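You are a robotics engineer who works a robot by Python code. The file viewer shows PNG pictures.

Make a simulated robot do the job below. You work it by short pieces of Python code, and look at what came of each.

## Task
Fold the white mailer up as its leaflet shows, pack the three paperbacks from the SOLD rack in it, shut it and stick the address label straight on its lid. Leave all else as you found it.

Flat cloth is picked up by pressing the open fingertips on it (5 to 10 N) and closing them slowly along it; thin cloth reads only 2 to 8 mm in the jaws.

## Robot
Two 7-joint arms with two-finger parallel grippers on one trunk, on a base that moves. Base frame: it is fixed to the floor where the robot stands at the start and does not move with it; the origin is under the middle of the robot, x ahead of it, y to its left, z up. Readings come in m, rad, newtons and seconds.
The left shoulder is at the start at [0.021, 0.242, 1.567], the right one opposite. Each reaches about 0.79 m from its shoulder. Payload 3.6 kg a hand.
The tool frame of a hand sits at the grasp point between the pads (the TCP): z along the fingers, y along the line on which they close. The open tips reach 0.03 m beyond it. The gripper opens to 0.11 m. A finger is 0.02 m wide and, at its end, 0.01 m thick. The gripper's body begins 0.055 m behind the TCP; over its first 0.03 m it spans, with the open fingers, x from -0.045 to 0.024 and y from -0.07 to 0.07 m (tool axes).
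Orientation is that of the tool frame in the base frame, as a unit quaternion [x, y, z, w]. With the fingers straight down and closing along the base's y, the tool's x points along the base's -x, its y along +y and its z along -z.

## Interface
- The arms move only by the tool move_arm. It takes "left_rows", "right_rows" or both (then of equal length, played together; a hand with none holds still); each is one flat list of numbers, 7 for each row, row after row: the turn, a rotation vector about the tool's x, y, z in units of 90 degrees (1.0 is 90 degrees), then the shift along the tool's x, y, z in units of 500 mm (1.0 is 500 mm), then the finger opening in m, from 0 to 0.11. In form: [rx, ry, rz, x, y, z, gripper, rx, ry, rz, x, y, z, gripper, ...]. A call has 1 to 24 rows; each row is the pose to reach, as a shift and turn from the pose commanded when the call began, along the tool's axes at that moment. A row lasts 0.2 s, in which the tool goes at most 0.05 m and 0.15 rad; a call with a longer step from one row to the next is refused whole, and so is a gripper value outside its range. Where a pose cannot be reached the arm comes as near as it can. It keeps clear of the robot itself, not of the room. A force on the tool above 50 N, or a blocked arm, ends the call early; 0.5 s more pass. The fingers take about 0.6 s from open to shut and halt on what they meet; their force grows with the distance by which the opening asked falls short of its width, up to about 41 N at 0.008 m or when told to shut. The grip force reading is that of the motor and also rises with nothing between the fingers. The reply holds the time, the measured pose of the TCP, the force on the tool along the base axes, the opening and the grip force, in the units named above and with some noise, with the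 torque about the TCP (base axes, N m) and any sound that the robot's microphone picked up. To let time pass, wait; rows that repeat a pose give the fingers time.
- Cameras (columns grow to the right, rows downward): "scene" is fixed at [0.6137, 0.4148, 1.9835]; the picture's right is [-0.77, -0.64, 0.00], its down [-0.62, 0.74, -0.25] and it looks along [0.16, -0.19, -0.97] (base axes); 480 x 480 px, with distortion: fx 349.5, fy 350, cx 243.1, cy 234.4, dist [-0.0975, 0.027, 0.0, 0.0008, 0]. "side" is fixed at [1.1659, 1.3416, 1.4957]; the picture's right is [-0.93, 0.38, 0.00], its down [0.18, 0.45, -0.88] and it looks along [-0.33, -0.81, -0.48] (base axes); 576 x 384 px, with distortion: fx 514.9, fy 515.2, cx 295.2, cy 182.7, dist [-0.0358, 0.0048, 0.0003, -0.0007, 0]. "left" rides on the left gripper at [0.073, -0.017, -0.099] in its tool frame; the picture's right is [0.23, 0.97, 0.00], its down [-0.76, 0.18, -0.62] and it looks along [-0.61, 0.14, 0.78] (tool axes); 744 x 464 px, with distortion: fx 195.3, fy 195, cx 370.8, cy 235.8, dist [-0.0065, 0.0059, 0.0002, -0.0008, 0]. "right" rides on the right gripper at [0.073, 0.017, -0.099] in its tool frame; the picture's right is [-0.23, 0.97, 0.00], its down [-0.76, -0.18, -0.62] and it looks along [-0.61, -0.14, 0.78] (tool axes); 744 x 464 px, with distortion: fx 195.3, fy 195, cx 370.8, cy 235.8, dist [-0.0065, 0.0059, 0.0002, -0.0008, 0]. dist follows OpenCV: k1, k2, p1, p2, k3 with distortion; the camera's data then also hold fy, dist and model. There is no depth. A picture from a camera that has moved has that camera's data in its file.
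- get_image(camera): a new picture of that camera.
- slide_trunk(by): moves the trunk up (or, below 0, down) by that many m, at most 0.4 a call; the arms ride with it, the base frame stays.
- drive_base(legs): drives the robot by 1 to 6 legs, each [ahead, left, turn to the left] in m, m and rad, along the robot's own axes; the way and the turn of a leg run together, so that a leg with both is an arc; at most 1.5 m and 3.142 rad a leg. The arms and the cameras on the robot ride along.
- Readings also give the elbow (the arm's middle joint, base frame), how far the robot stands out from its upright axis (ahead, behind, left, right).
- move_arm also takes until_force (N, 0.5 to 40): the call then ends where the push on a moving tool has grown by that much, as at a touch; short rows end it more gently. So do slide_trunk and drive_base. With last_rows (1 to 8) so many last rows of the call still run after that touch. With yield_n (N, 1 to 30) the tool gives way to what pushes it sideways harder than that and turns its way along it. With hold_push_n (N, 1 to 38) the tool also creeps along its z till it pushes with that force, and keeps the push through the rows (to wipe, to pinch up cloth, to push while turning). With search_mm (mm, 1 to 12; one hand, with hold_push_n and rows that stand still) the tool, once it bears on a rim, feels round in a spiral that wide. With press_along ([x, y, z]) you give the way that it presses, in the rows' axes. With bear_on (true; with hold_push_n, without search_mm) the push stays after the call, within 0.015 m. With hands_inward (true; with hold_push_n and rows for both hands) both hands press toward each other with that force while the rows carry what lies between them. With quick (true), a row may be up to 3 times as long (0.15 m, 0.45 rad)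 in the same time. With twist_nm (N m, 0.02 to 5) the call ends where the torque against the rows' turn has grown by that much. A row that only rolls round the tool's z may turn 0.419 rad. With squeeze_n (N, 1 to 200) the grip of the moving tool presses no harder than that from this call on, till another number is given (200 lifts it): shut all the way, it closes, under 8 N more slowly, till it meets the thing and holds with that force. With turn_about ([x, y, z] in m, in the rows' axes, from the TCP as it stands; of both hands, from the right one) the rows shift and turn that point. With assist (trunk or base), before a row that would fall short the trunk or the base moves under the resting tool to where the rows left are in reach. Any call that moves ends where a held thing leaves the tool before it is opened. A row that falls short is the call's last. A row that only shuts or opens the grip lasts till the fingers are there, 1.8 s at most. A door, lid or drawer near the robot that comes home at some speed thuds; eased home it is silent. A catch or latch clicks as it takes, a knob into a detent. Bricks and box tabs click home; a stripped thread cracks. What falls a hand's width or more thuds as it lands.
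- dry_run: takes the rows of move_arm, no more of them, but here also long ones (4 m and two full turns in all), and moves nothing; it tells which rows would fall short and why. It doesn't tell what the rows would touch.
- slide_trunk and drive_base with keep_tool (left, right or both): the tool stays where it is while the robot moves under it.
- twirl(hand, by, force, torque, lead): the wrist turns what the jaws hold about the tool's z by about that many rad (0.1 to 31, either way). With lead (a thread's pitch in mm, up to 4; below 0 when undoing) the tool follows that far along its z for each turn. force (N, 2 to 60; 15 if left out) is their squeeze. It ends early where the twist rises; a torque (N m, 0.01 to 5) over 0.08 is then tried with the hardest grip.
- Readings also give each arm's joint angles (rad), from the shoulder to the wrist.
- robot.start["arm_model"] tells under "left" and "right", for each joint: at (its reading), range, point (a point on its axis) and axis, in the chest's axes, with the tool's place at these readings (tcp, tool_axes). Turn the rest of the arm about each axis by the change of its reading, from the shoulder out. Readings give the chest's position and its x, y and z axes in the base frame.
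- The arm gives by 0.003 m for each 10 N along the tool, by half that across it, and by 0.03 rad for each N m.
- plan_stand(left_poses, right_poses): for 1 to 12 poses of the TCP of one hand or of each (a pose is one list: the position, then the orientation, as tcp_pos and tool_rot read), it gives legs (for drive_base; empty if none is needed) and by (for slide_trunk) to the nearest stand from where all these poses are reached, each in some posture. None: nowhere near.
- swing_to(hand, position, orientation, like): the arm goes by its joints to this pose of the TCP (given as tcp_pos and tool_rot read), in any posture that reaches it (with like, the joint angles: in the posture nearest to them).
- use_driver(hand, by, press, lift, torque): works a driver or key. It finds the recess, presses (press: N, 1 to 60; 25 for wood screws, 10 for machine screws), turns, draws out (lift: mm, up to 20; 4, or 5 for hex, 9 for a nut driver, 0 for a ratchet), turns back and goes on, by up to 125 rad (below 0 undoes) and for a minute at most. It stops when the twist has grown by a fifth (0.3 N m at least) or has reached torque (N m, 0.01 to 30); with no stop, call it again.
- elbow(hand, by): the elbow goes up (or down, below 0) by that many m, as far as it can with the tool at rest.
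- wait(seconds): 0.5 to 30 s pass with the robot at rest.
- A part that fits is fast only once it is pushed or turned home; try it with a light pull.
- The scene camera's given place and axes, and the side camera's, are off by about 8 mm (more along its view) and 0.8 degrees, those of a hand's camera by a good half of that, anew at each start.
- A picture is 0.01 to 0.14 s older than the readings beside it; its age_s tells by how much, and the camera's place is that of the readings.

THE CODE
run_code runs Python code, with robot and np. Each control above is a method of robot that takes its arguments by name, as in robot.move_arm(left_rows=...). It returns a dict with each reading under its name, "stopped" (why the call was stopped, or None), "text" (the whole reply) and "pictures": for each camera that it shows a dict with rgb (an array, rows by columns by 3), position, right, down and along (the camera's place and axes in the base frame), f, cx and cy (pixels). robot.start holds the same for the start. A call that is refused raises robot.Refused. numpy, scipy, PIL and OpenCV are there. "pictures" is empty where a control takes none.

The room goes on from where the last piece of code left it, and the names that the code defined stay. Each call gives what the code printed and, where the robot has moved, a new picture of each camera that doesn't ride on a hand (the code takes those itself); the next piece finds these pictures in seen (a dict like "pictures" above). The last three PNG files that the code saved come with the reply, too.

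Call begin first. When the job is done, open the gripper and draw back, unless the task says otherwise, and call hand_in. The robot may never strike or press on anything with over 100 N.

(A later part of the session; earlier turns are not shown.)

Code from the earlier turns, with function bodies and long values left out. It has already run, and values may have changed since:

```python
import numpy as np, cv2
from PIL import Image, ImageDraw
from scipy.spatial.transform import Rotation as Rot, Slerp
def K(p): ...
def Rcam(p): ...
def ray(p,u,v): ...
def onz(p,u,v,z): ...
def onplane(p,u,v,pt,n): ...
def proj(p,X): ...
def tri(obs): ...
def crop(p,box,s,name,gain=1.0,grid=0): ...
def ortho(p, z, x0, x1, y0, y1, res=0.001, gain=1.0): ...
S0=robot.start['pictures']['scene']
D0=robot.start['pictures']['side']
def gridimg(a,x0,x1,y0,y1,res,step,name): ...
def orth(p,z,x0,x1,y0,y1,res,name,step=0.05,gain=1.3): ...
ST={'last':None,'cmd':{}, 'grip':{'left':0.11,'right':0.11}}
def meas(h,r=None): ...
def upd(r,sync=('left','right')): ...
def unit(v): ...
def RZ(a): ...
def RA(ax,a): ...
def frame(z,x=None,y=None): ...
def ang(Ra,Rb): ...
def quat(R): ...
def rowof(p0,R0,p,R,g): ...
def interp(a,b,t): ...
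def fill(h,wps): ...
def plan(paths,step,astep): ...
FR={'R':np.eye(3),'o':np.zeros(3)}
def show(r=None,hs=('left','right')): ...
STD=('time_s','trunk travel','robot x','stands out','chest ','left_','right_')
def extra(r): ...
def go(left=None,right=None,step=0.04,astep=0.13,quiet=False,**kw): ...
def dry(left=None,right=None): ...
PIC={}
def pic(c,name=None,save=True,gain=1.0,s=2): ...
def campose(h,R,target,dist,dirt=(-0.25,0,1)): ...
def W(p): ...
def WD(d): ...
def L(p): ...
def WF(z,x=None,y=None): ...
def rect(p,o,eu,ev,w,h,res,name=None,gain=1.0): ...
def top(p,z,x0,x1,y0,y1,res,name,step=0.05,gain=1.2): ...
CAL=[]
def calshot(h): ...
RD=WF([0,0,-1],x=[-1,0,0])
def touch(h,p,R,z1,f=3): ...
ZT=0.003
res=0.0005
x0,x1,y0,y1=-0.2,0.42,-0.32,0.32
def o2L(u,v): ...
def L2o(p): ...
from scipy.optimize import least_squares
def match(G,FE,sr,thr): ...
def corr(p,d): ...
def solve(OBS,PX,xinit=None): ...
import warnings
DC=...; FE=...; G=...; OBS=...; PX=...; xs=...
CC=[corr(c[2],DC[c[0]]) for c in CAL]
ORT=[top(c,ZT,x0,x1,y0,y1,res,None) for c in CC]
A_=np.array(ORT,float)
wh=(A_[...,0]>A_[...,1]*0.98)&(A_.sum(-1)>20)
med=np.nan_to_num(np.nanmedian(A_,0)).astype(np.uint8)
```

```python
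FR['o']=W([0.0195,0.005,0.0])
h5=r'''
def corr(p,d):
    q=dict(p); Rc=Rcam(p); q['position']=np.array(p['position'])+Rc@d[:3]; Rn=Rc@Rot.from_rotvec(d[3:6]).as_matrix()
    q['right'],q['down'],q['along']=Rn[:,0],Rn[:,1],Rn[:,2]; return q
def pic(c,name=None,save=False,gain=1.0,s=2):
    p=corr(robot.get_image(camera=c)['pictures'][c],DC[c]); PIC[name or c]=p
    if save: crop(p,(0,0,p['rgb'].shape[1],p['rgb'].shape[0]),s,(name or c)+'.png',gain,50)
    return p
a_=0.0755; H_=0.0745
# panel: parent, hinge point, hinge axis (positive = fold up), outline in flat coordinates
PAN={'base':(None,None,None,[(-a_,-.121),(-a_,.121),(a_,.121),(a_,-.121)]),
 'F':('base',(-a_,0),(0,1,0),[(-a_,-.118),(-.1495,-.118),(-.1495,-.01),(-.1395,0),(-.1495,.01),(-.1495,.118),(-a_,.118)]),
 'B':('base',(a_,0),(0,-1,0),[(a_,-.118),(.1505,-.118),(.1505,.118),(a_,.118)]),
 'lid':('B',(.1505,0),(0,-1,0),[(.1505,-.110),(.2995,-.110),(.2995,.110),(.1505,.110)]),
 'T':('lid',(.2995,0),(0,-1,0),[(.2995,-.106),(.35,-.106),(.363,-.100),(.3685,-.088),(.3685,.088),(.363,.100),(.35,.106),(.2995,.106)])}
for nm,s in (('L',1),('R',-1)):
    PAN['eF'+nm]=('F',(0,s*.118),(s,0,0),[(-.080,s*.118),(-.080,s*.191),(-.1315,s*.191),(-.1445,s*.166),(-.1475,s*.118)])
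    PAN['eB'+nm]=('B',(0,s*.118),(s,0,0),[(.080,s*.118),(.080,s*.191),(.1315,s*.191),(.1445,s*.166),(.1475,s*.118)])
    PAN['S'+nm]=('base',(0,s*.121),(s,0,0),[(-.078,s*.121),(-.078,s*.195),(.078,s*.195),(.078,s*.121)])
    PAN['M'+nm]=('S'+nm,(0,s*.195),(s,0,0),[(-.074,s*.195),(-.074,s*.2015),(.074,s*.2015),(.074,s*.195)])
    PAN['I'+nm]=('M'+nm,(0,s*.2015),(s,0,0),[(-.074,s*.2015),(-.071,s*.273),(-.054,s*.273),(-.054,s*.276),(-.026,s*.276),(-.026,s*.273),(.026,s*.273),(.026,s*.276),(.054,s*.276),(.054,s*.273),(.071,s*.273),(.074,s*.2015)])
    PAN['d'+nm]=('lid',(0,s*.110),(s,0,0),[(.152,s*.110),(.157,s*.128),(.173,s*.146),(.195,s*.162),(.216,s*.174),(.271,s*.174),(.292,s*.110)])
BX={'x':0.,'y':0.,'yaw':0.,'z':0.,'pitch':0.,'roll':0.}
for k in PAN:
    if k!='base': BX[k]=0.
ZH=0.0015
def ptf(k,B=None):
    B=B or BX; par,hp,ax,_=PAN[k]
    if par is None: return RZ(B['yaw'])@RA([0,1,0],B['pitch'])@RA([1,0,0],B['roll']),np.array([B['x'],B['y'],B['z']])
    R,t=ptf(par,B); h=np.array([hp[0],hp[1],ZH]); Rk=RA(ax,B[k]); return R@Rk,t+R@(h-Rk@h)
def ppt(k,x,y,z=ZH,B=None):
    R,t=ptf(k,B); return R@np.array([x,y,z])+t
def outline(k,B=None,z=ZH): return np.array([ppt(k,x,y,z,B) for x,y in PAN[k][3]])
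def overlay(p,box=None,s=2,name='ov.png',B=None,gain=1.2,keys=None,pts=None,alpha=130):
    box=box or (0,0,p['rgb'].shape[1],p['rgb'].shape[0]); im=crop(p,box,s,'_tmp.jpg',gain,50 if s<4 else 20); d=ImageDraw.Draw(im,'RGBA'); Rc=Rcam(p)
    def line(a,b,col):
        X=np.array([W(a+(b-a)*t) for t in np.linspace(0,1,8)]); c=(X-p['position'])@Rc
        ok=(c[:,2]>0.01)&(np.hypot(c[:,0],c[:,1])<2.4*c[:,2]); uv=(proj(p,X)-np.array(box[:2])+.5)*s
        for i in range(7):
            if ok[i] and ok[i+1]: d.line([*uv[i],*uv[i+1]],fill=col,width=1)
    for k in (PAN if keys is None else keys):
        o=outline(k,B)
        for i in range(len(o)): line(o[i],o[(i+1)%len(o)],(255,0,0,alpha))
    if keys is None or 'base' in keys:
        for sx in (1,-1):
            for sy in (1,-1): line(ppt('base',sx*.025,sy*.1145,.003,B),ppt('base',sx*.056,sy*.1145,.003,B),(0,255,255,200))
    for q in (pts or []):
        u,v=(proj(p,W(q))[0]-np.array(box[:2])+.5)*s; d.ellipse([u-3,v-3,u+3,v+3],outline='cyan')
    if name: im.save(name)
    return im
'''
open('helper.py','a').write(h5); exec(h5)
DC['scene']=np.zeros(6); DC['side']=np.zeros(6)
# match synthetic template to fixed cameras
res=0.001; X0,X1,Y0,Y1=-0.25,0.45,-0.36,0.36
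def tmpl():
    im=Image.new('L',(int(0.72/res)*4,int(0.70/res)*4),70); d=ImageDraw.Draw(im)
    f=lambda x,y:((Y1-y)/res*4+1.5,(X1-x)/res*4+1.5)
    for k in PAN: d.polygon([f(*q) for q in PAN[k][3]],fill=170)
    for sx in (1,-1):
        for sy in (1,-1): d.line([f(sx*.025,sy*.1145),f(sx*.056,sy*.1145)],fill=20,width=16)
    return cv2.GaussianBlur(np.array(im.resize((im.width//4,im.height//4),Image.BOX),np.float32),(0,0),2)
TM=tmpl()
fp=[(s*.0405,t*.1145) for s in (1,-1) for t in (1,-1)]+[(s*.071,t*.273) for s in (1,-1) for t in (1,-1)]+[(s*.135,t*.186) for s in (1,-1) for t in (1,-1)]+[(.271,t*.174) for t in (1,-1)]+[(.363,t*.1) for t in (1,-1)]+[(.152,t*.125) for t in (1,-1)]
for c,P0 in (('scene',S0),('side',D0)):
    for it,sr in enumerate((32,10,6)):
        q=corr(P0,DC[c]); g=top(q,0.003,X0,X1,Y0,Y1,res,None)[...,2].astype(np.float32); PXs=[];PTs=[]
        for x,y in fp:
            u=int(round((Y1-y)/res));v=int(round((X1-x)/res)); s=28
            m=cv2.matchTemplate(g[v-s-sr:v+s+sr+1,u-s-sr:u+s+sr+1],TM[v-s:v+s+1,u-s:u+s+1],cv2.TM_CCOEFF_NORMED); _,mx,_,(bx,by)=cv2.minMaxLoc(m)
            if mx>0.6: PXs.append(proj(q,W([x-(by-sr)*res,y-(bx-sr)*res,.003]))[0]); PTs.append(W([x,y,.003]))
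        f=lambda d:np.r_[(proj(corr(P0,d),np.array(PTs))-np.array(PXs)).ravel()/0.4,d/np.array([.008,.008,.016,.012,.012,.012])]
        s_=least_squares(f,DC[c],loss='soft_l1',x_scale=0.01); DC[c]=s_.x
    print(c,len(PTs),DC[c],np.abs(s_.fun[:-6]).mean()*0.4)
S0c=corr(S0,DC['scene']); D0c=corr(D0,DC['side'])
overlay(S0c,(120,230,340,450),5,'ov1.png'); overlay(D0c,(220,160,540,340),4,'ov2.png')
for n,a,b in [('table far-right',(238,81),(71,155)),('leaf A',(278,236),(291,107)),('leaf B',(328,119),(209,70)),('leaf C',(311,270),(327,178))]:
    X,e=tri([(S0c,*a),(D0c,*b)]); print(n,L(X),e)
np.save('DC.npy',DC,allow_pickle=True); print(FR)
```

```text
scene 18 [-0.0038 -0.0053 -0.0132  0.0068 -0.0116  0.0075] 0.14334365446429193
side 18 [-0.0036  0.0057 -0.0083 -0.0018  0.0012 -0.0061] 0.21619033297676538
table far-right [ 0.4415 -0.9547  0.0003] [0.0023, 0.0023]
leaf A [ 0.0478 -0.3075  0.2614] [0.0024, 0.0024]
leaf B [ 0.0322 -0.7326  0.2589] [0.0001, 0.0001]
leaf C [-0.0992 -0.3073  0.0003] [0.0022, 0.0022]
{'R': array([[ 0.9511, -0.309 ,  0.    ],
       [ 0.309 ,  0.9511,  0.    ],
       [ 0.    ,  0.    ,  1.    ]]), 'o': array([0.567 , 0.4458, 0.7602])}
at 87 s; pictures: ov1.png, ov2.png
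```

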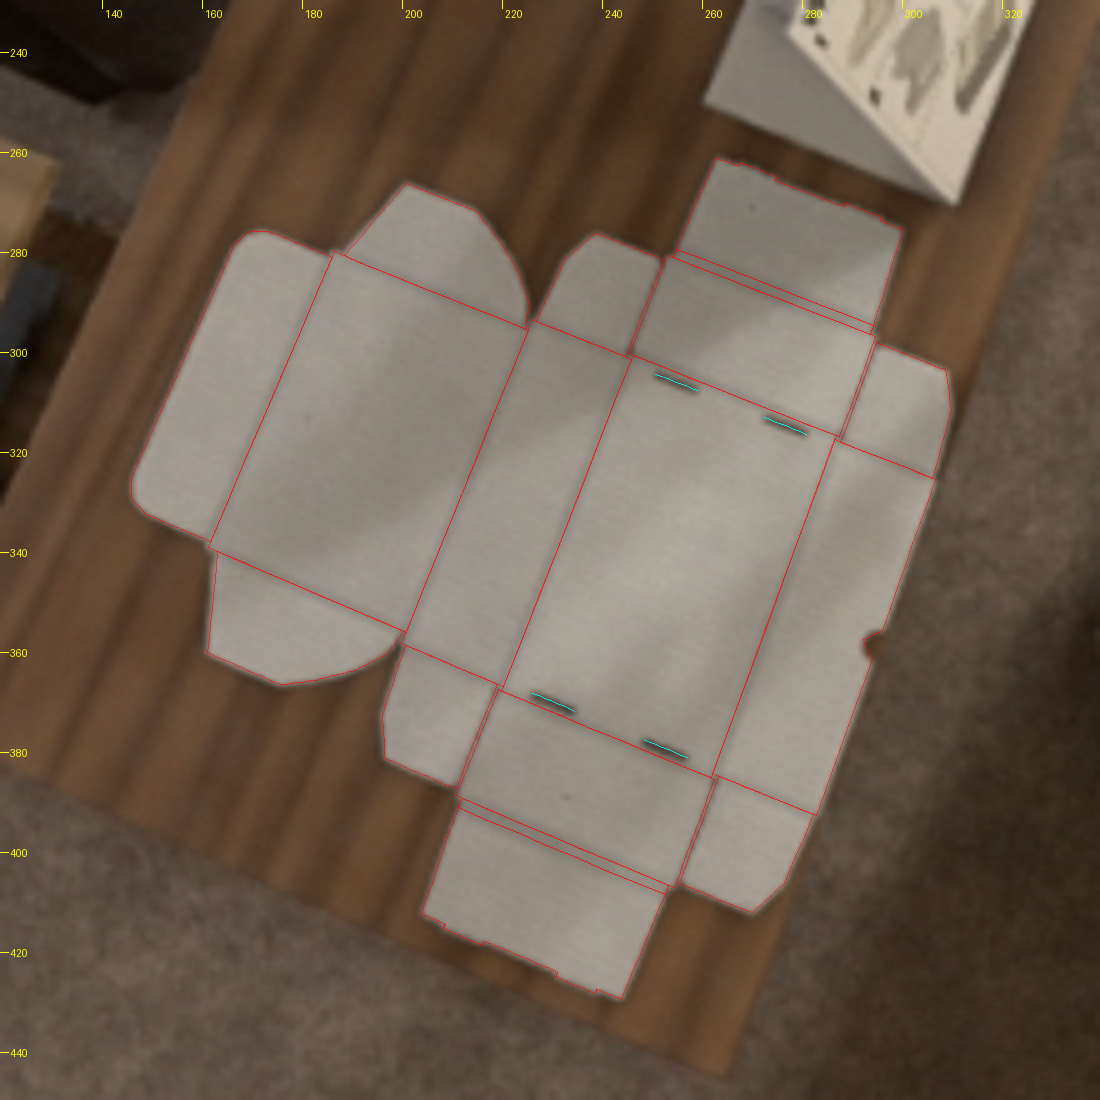

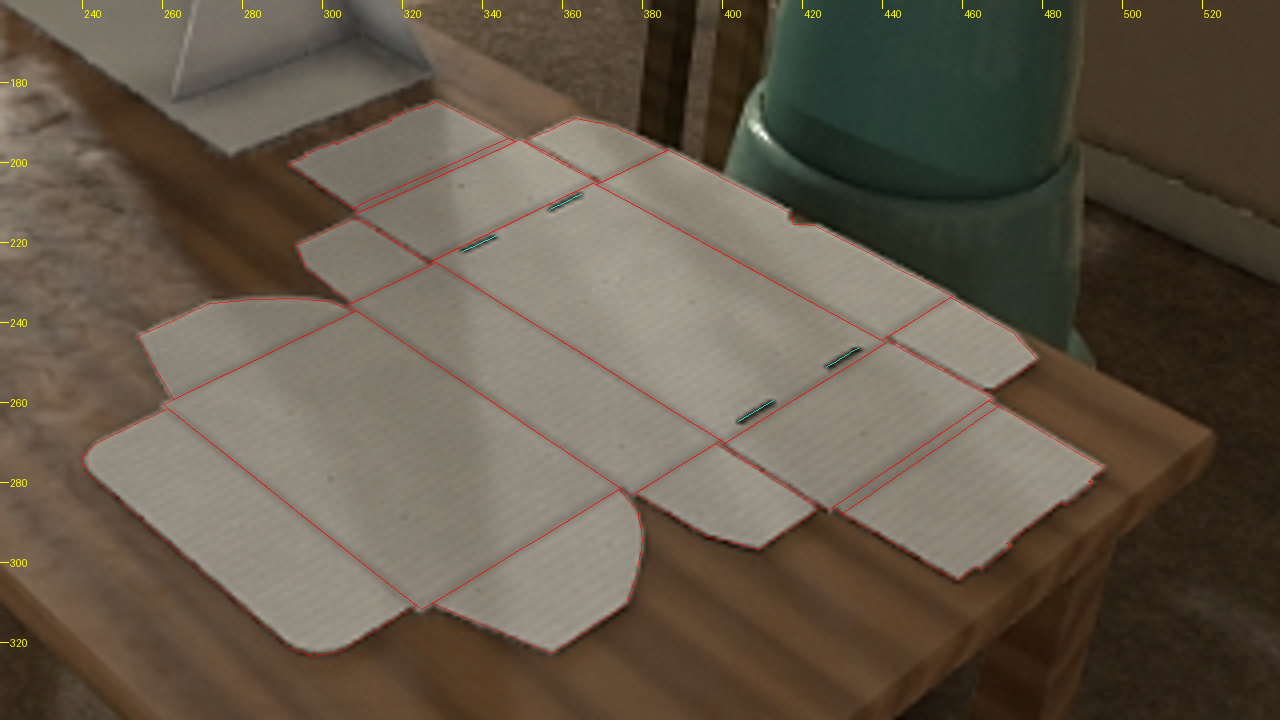

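```python
h6=r'''
def extra(r):
    t=[l for l in r['text'].split('\n') if l.strip() and not l.startswith(STD) and 'joints allow' not in l]
    if t: print('  >>',' | '.join(t))
def look(B=None,hands=(),keys=None):
    s=pic('scene'); d=pic('side'); B=B or BX
    c=proj(s,W([B['x']+0.06,B['y'],0.05]))[0].astype(int); a=overlay(s,(c[0]-110,c[1]-105,c[0]+110,c[1]+105),4,None,B,keys=keys)
    c=proj(d,W([B['x']+0.06,B['y'],0.10]))[0].astype(int); b=overlay(d,(c[0]-150,c[1]-140,c[0]+150,c[1]+140),3,None,B,keys=keys)
    im=Image.new('RGB',(a.width+b.width,840)); im.paste(a,(0,0)); im.paste(b,(a.width,0)); im.save('fx.png')
    for h in hands: overlay(pic(h),(0,0,744,360),2,h+'.png',B,keys=keys)
'''
open('helper.py','a').write(h6); exec(h6)
go(left=[(W([0.02,0.0,0.07]),RD,0.09),(W([0.02,0.0,0.04]),RD,0.09)])
go(left=[(W([0.02,0.0,0.02]),RD)],step=0.003,until_force=3)
p=ST['cmd']['left'][0]
go(left=[(p,RD)]*3,hold_push_n=5)
p=ST['cmd']['left'][0]
go(left=[(p+WD([-0.01,0.03,0]),RD)],step=0.006,hold_push_n=5)
BX.update(x=-0.01,y=0.03)
look(hands=['left'])
```

```text
off left 0.0045 0.002
left p [0.0225 0.0009 0.0363] z [ 0. -0. -1.] x [-1. -0. -0.] F [0.  0.1 0.5] T [-0.01 -0.01  0.01] w 0.0896 gf 0.1
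  >> stopped in row 4 (left hand): the force on the tool changed by as much as was asked; the commanded pose now lies on the row's line, as far along as the tool got
left p [0.0215 0.0017 0.0343] z [ 0. -0. -1.] x [-1. -0. -0.] F [-0.2  0.3 -0.3] T [0.03 0.   0.  ] w 0.0896 gf 0.0
left p [0.0228 0.0022 0.0326] z [ 0. -0. -1.] x [-1. -0. -0.] F [1.1 1.  4.5] T [ 0.02  0.02 -0.01] w 0.0894 gf 0.1
left p [0.0122 0.031  0.0323] z [ 0. -0. -1.] x [-1. -0. -0.] F [ 0.1 -2.3  5.1] T [0.05 0.   0.03] w 0.0897 gf 0.1
at 92 s; pictures: scene, side, fx.png, left.png
```

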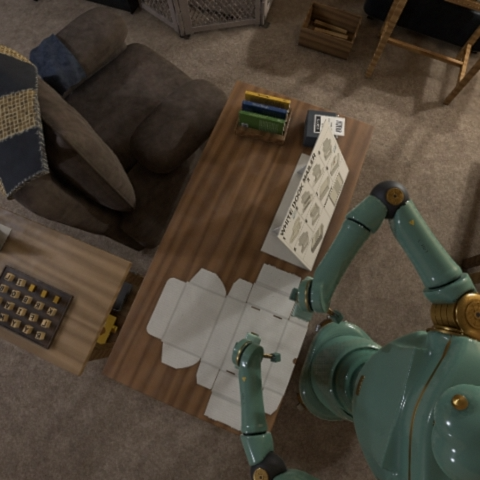

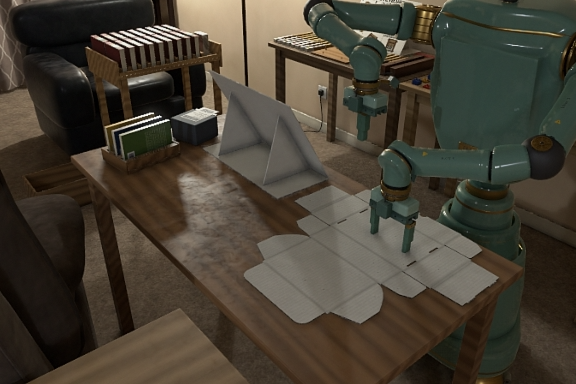

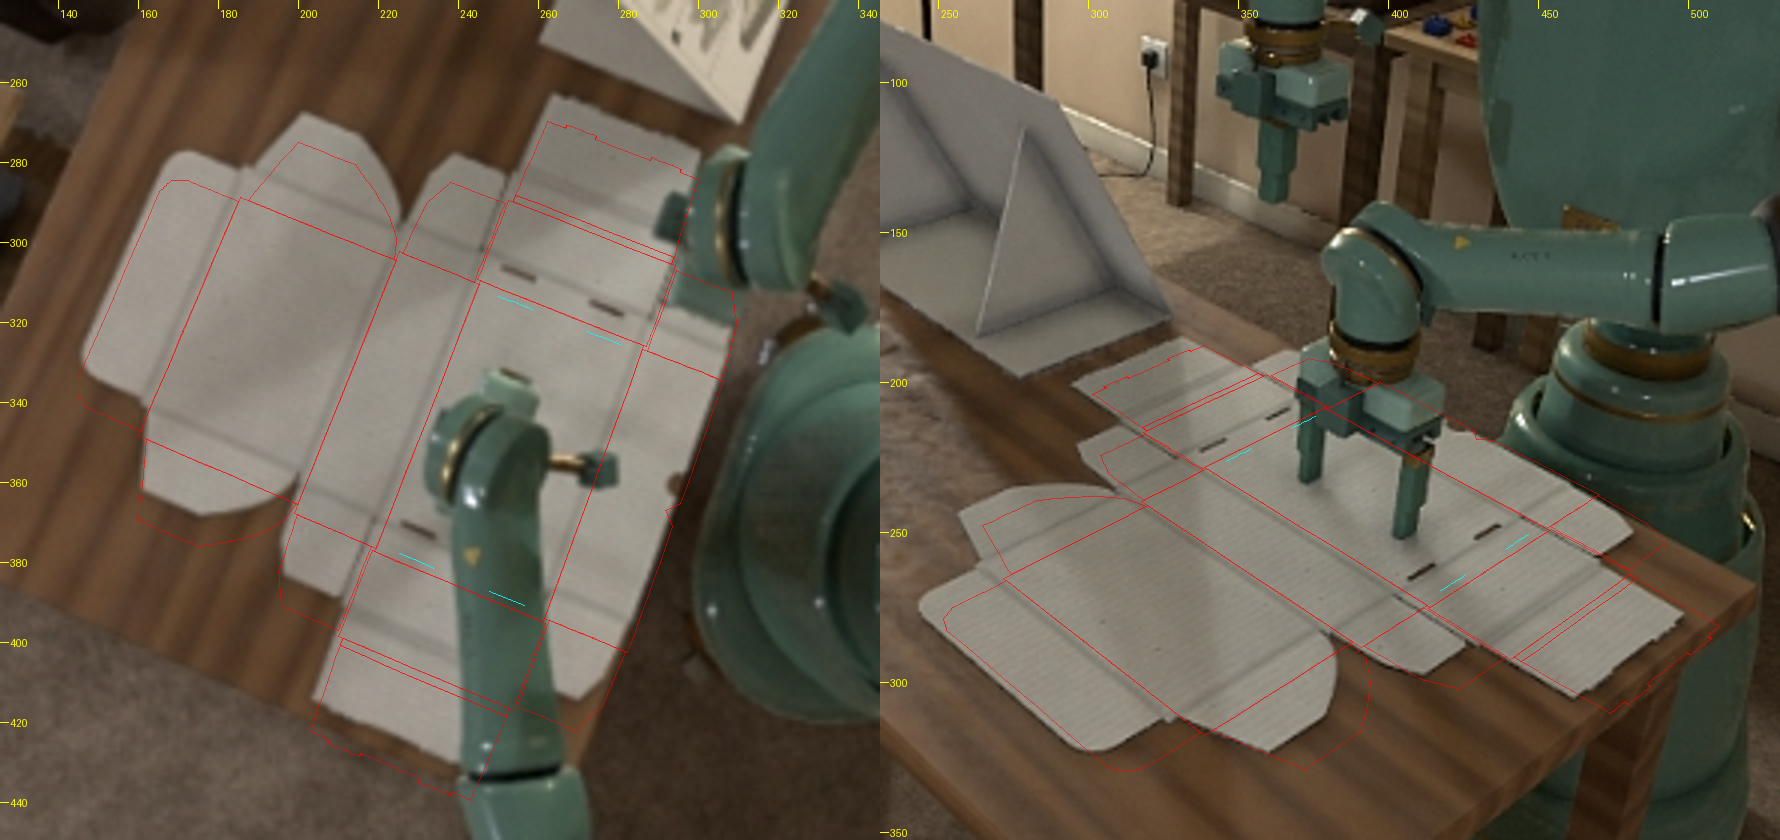

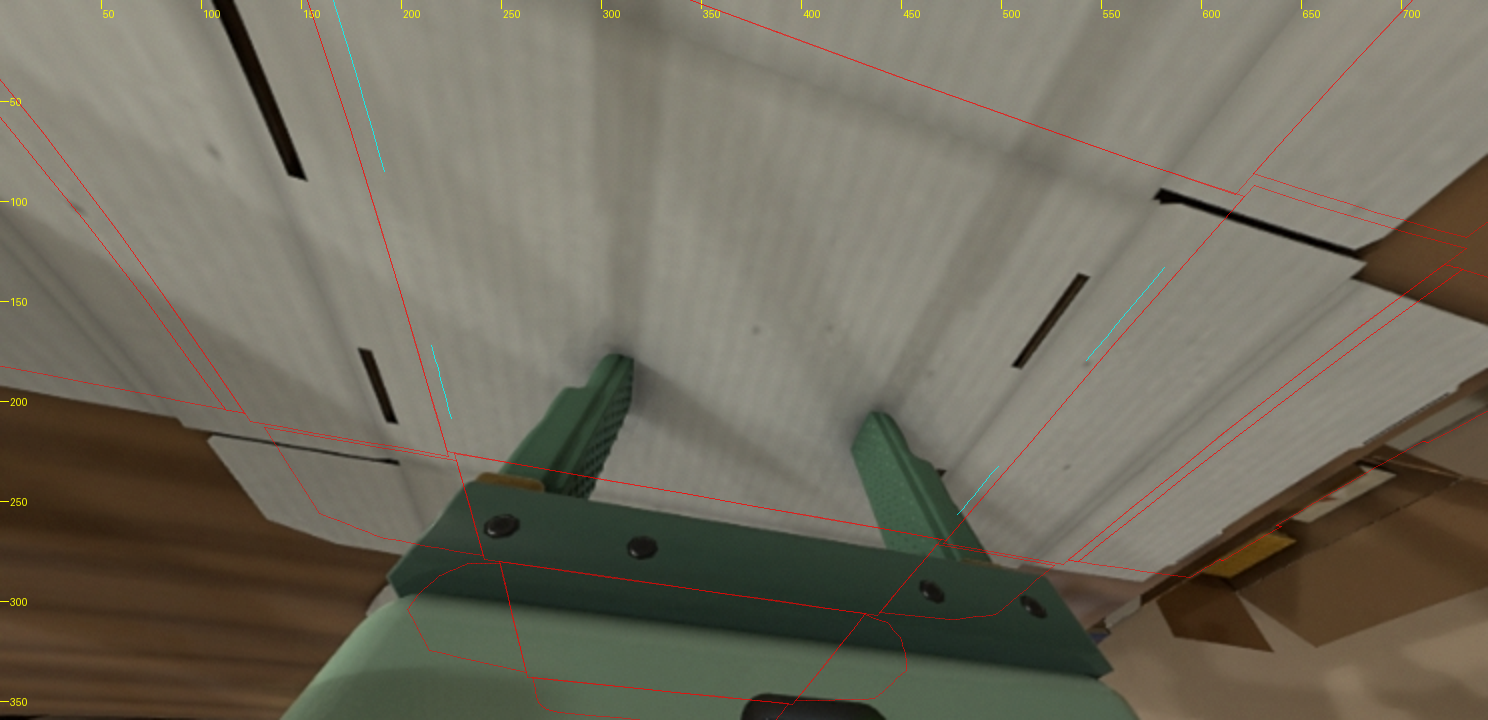

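```python
h7=r'''
from scipy.optimize import least_squares
def slots(p,B=None,sr=0.03,verbose=True):
    # find the dark slots near where the model has them; returns found (model xy, seen xy)
    B=B or BX; out=[]; res=0.0005
    for sx in (1,-1):
        for sy in (1,-1):
            c=ppt('base',sx*.0405,sy*.1145,.003,B); ex=RZ(B['yaw'])[:,0]; ey=RZ(B['yaw'])[:,1]; hx=sr+0.022; hy=sr+0.008
            a=rect(p,W(c-ex*hx-ey*hy),WD(ey),WD(ex),2*hy,2*hx,res).astype(np.float32)[...,2]
            T=np.ones((89,33),np.float32); T[13:76,12:21]=0; T=cv2.GaussianBlur(T,(0,0),1.5)
            m=cv2.matchTemplate(a,T,cv2.TM_CCOEFF_NORMED); _,mx,_,(bx,by)=cv2.minMaxLoc(m)
            if mx>0.78:
                q=c+ex*((by+44)*res-hx)+ey*((bx+16)*res-hy); out.append(((sx*.0405,sy*.1145),q[:2],round(mx,2)))
    return out
def fitpose(ps,sr=0.03,setit=True):
    o=sum([slots(p,sr=sr) for p in ps],[])
    if len(o)<2: print('slots',o); return None
    f=lambda x:np.concatenate([x[:2]+RZ(x[2])[:2,:2]@np.array(m)-q for m,q,_ in o])*1000
    s=least_squares(f,[BX['x'],BX['y'],BX['yaw']],loss='soft_l1',x_scale=[.01,.01,5]); print('pose',s.x,'n',len(o),'res mm',s.fun.round(1))
    if setit: BX.update(x=s.x[0],y=s.x[1],yaw=s.x[2])
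    return s.x
'''
open('helper.py','a').write(h7); exec(h7)
fitpose([PIC['left']])
p=ST['cmd']['left'][0]
go(left=[(p,RD)]*3,hold_push_n=12)
p=ST['cmd']['left'][0]
go(left=[(p+WD([-0.01,0.02,0]),RD)],step=0.003,hold_push_n=12)
BX['y']+=0.01
fitpose([pic('left')])
```

```text
pose [-0.0023  0.007  -0.1861] n 2 res mm [-0.1  0.4  0.1 -0.4]
left p [0.0125 0.0312 0.0322] z [ 0.  0. -1.] x [-1.  0. -0.] F [ 1.9 -1.  11.4] T [-0.24 -0.06  0.03] w 0.0897 gf 0.1
left p [0.002  0.0484 0.0327] z [-0. -0. -1.] x [-1. -0.  0.] F [ 2.4 -2.1 10.9] T [-0.16 -0.11 -0.08] w 0.0896 gf 0.0
pose [-0.0103  0.0143 -0.4476] n 2 res mm [-0.   0.1  0.  -0.1]
at 95 s; pictures: scene, side
```

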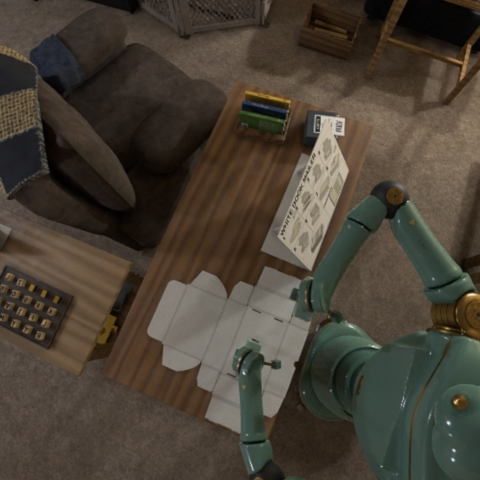

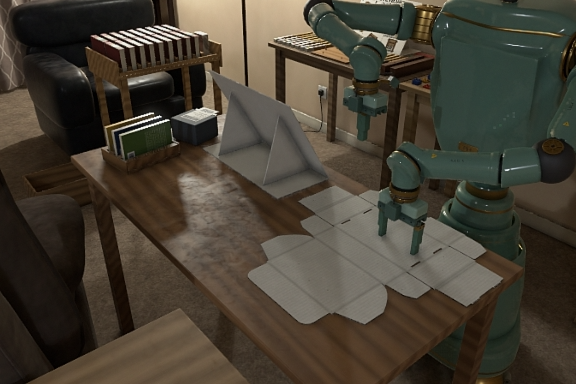

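```python
p=ST['cmd']['left'][0]
go(left=[(p+WD([-0.04,0.0,0]),RD)],step=0.004,hold_push_n=12)
BX['x']-=0.03
fitpose([pic('left')])
look(hands=['left'])
```

```text
left p [-0.0379  0.052   0.0333] z [ 0.  0. -1.] x [-1. -0. -0.] F [ 4.3  0.6 12.4] T [-0.24 -0.08  0.19] w 0.0897 gf 0.0
pose [-0.0301  0.0153 -0.1703] n 3 res mm [-0.3  0.3  0.1 -0.1  0.2 -0.1]
at 97 s; pictures: scene, side, fx.png, left.png
```

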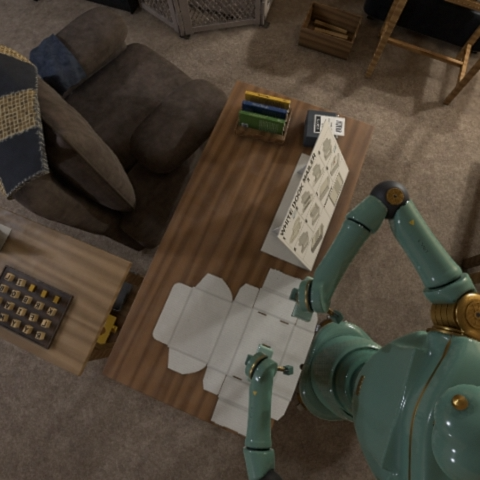

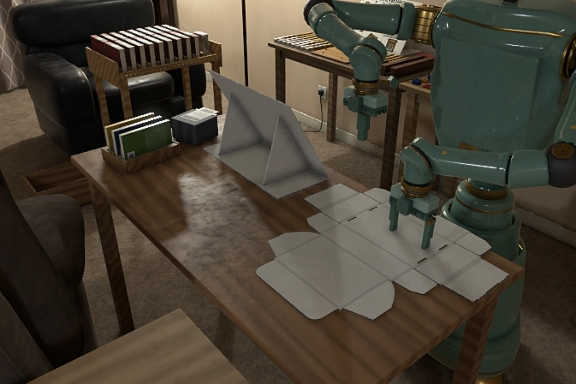

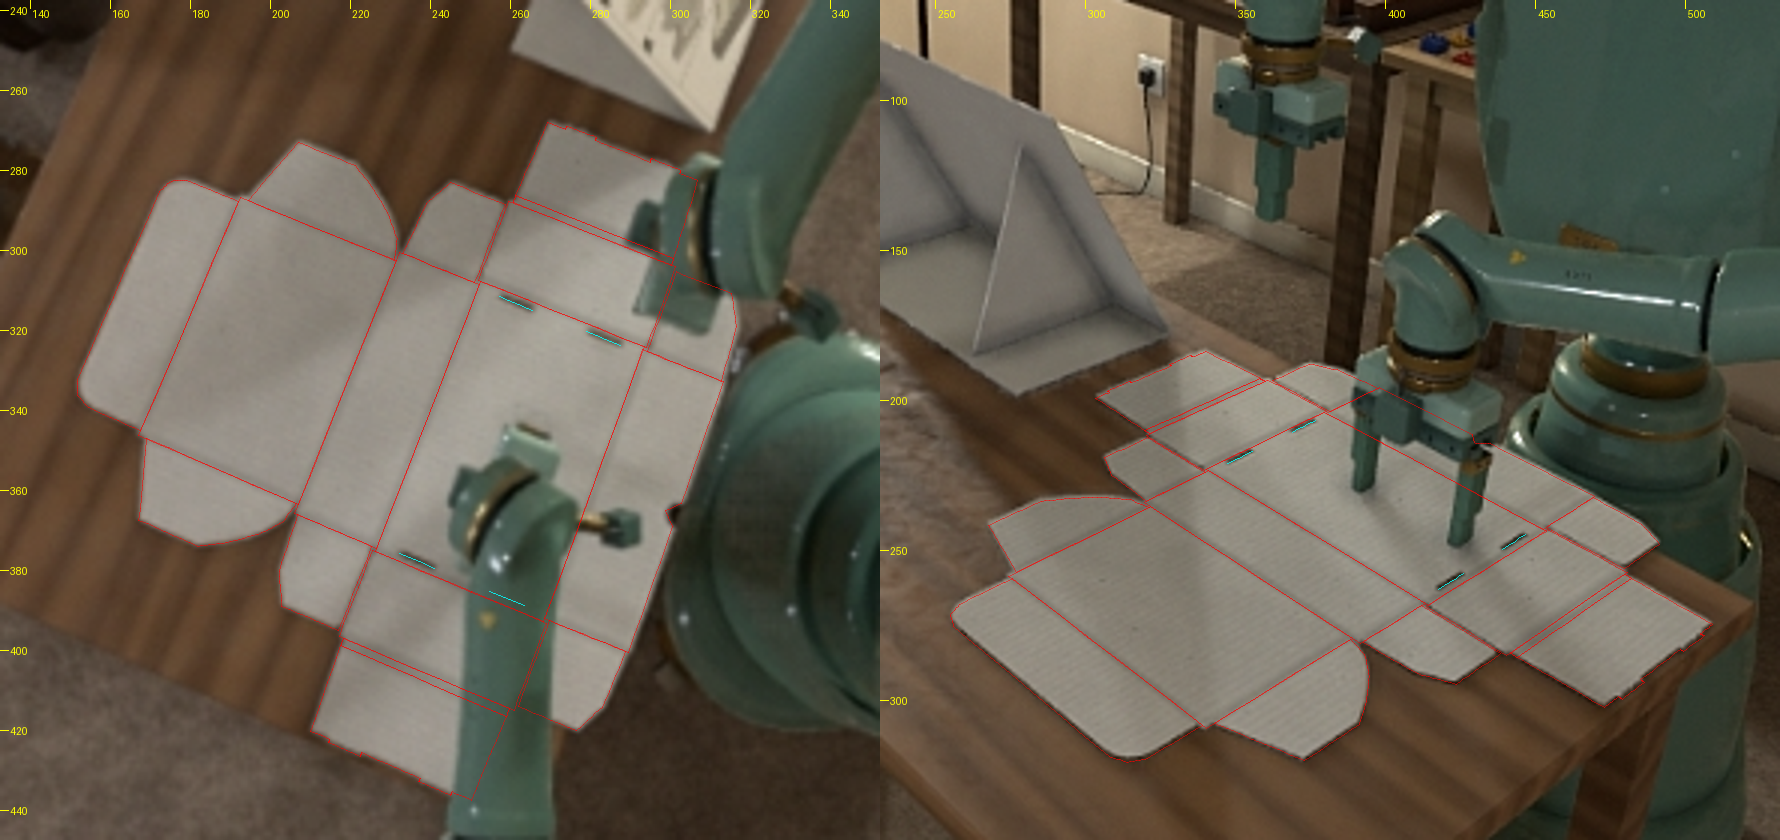

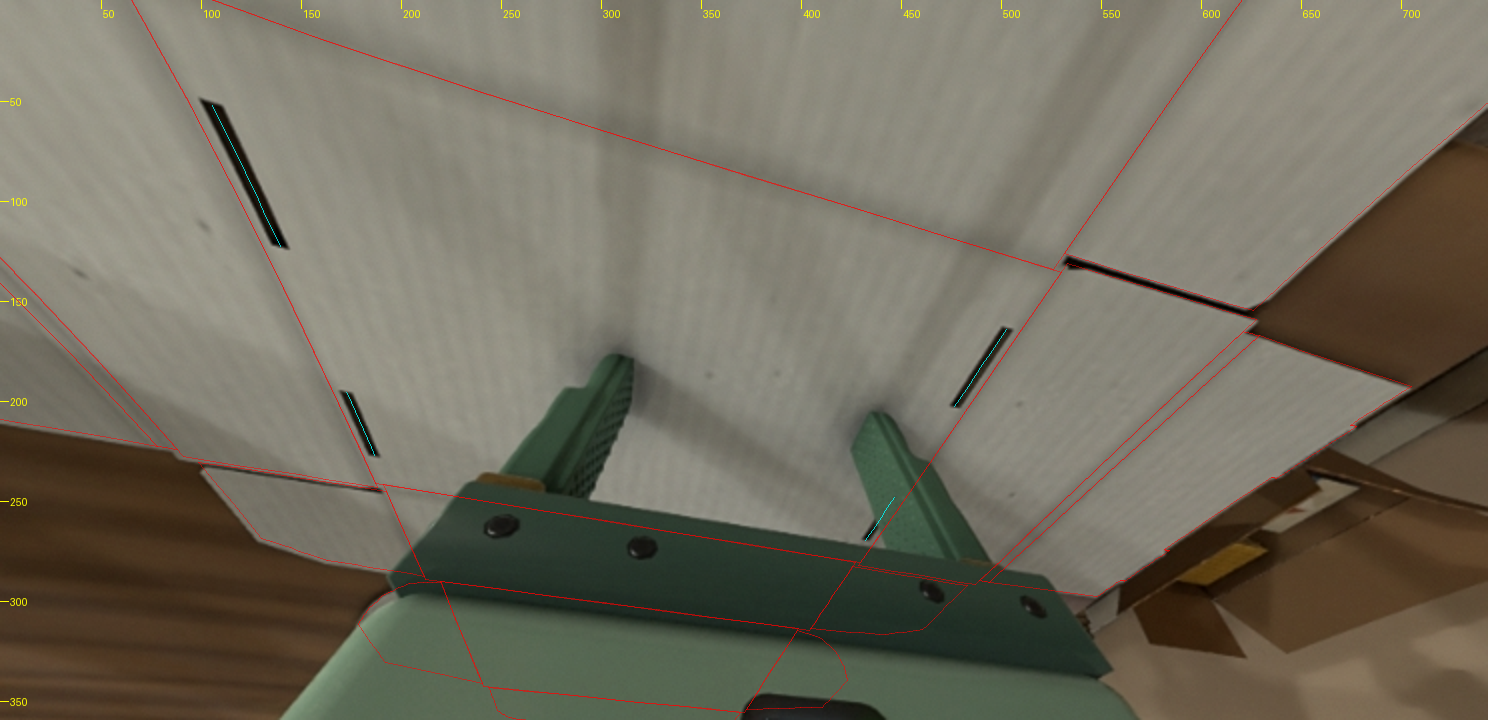

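```python
h8=r'''
def ppose(k,x,y,psi,sg,B=None,dz=0.0,back=0.0,tilt=0.0):
    # tool pose pinching panel k: fingertips at flat (x,y), pointing along flat direction psi; sg: tool y = sg * panel normal
    R,t=ptf(k,B); d=np.array([np.cos(np.radians(psi)),np.sin(np.radians(psi)),0]); n=np.array([0,0,1.])
    d2=d*np.cos(np.radians(tilt))-n*np.sin(np.radians(tilt))
    Rl=frame(d2,y=sg*n); p=np.array([x,y,ZH+dz])-d2*(0.03+back)
    return W(R@p+t), FR['R']@R@Rl
def bx(**k): B=dict(BX); B.update(k); return B
def settle(h,p=None,R=None,n=2,tol=0.0008):
    p=ST['cmd'][h][0] if p is None else p; R=ST['cmd'][h][1] if R is None else R
    for i in range(n):
        upd(robot.wait(seconds=0.5),sync=(h,)); q,Rq=meas(h)
        if np.linalg.norm(q-p)<tol and ang(R,Rq)<0.008: break
        go(**{h:[(p,R),(p,R)]},quiet=True)
    show(hs=[h])
def base():
    r=ST['last']; x,y,t=r['robot x, y, heading']; print('base L',L([x,y,0])[:2],'hd',round(np.degrees(t)-18,1),'chest',L(r['chest position']),'elb',L(r['left_elbow']),L(r['right_elbow']))
def joints(h): print(h,'q',ST['last'][h+'_joint angles'],'elb',L(ST['last'][h+'_elbow']))
def driveto(X,Y,hd=0.0,**kw):
    x,y,t=ST['last']['robot x, y, heading']; d=RZ(-np.degrees(t))@(W([X,Y,0])-np.array([x,y,0]))
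    dt=np.radians(hd+18)-t; legs=[[float(d[0]),float(d[1]),0.0]]
    if abs(dt)>0.02: legs.append([0.,0.,float(dt)])
    r=upd(robot.drive_base(legs=legs,**kw)); extra(r); base(); return r
def trunk(by,**kw):
    r=upd(robot.slide_trunk(by=float(by),**kw)); extra(r); base(); return r
'''
open('helper.py','a').write(h8); exec(h8)
p=ST['cmd']['left'][0]
go(left=[(p+[0,0,0.03],RD),(W([-0.05,0.25,0.22]),RD)])
base()
driveto(-0.53,0.04)
psi=35
path=[(W([-0.16,-0.16,0.20]),RD),ppose('F',-0.132,-0.035,psi,1,back=0.05,dz=0.1,tilt=30),ppose('F',-0.132,-0.035,psi,1,back=0.05),ppose('F',-0.132,-0.035,psi,1)]+[ppose('F',-0.132,-0.035,psi,1,bx(F=a)) for a in (30,60,90,110,130)]
for p,R in path: print(L(p),FR['R'].T@R[:,2],FR['R'].T@R[:,0])
```

```text
off left 0.0048 0.011
left p [-0.05    0.2503  0.2152] z [-0.01  0.   -1.  ] x [-1.    0.01  0.01] F [ 0.1 -0.3  0.4] T [ 0.06  0.03 -0.01] w 0.0898 gf 0.1
base L [-0.4831 -0.0022] hd 0.6 chest [-0.4313 -0.0048  0.4253] elb [-0.2177  0.484   0.3919] [-0.168  -0.4367  0.4553]
base L [-0.5286  0.0389] hd 0.4 chest [-0.4802  0.0385  0.4253] elb [-0.2656  0.5224  0.3921] [-0.2121 -0.3926  0.4529]
[-0.16 -0.16  0.2 ] [ 0.  0. -1.] [-1.  0.  0.]
[-0.2191 -0.0589  0.1415] [ 0.7109  0.4946 -0.5   ] [-0.5711  0.8209  0.    ]
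[-0.2279 -0.065   0.0015] [0.8209 0.5711 0.    ] [-0.5711  0.8209  0.    ]
[-0.1868 -0.0365  0.0015] [0.8209 0.5711 0.    ] [-0.5711  0.8209  0.    ]
[-0.176  -0.0365  0.042 ] [ 0.7111  0.5715 -0.4096] [-0.4943  0.8206  0.2868]
[-0.1463 -0.0366  0.0717] [ 0.4113  0.5724 -0.7094] [-0.2844  0.82    0.4967]
[-0.1058 -0.0367  0.0826] [ 0.0017  0.5736 -0.8192] [0.0024 0.8191 0.5736]
[-0.078  -0.0368  0.0777] [-0.2785  0.5744 -0.7698] [0.1986 0.8186 0.539 ]
[-0.0536 -0.0369  0.0636] [-0.5248  0.5751 -0.6275] [0.3711 0.8181 0.4394]
at 101 s; pictures: scene, side
```

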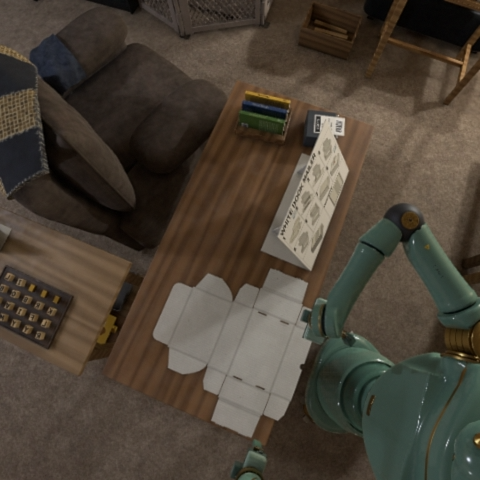

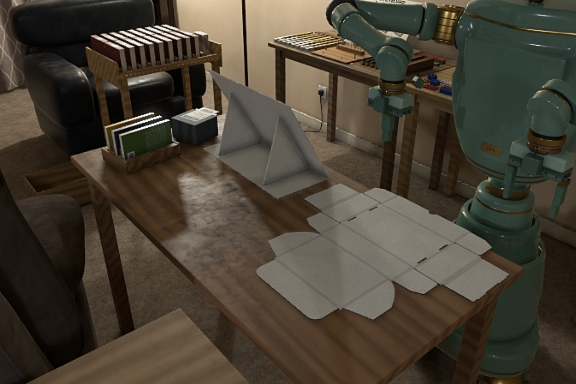

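```python
for sg in (-1,1):
  for psi in (20,35):
    path=[(W([-0.16,-0.16,0.20]),RD),ppose('F',-0.132,-0.035,psi,sg,back=0.05,dz=0.1,tilt=30),ppose('F',-0.132,-0.035,psi,sg,back=0.05),ppose('F',-0.132,-0.035,psi,sg)]+[ppose('F',-0.132,-0.035,psi,sg,bx(F=a)) for a in (30,60,90,110,130)]
    print(sg,psi); dry(right=path)
```

```text
-1 20
dry: right hand would fall short: row 2, 3, 4, 5 (row 2: joint 4 at its end (1 is at the shoulder); short by 0.098 m and 1.396 rad; another posture of the arm reaches the last pose; with assist the robot looks for a place from which the rows are in reach)
-1 35
dry: right hand would fall short: row 2, 3, 4, 7 (row 2: joint 4 at its end (1 is at the shoulder); short by 0.093 m and 1.641 rad; another posture of the arm reaches the last pose; with assist the robot looks for a place from which the rows are in reach)
1 20
dry: right hand would fall short: row 2, 3, 4, 5, 7, 8, 9 (row 2: joint 4 at its end (1 is at the shoulder); short by 0.099 m and 1.047 rad; another posture of the arm reaches the last pose; with assist the robot looks for a place from which the rows are in reach)
1 35
dry: right hand would fall short: row 2, 3 (row 2: joint 4 at its end (1 is at the shoulder); short by 0.079 m and 0.838 rad; another posture of the arm reaches the last pose; with assist the robot looks for a place from which the rows are in reach)
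at 101 s; pictures: scene, side
```

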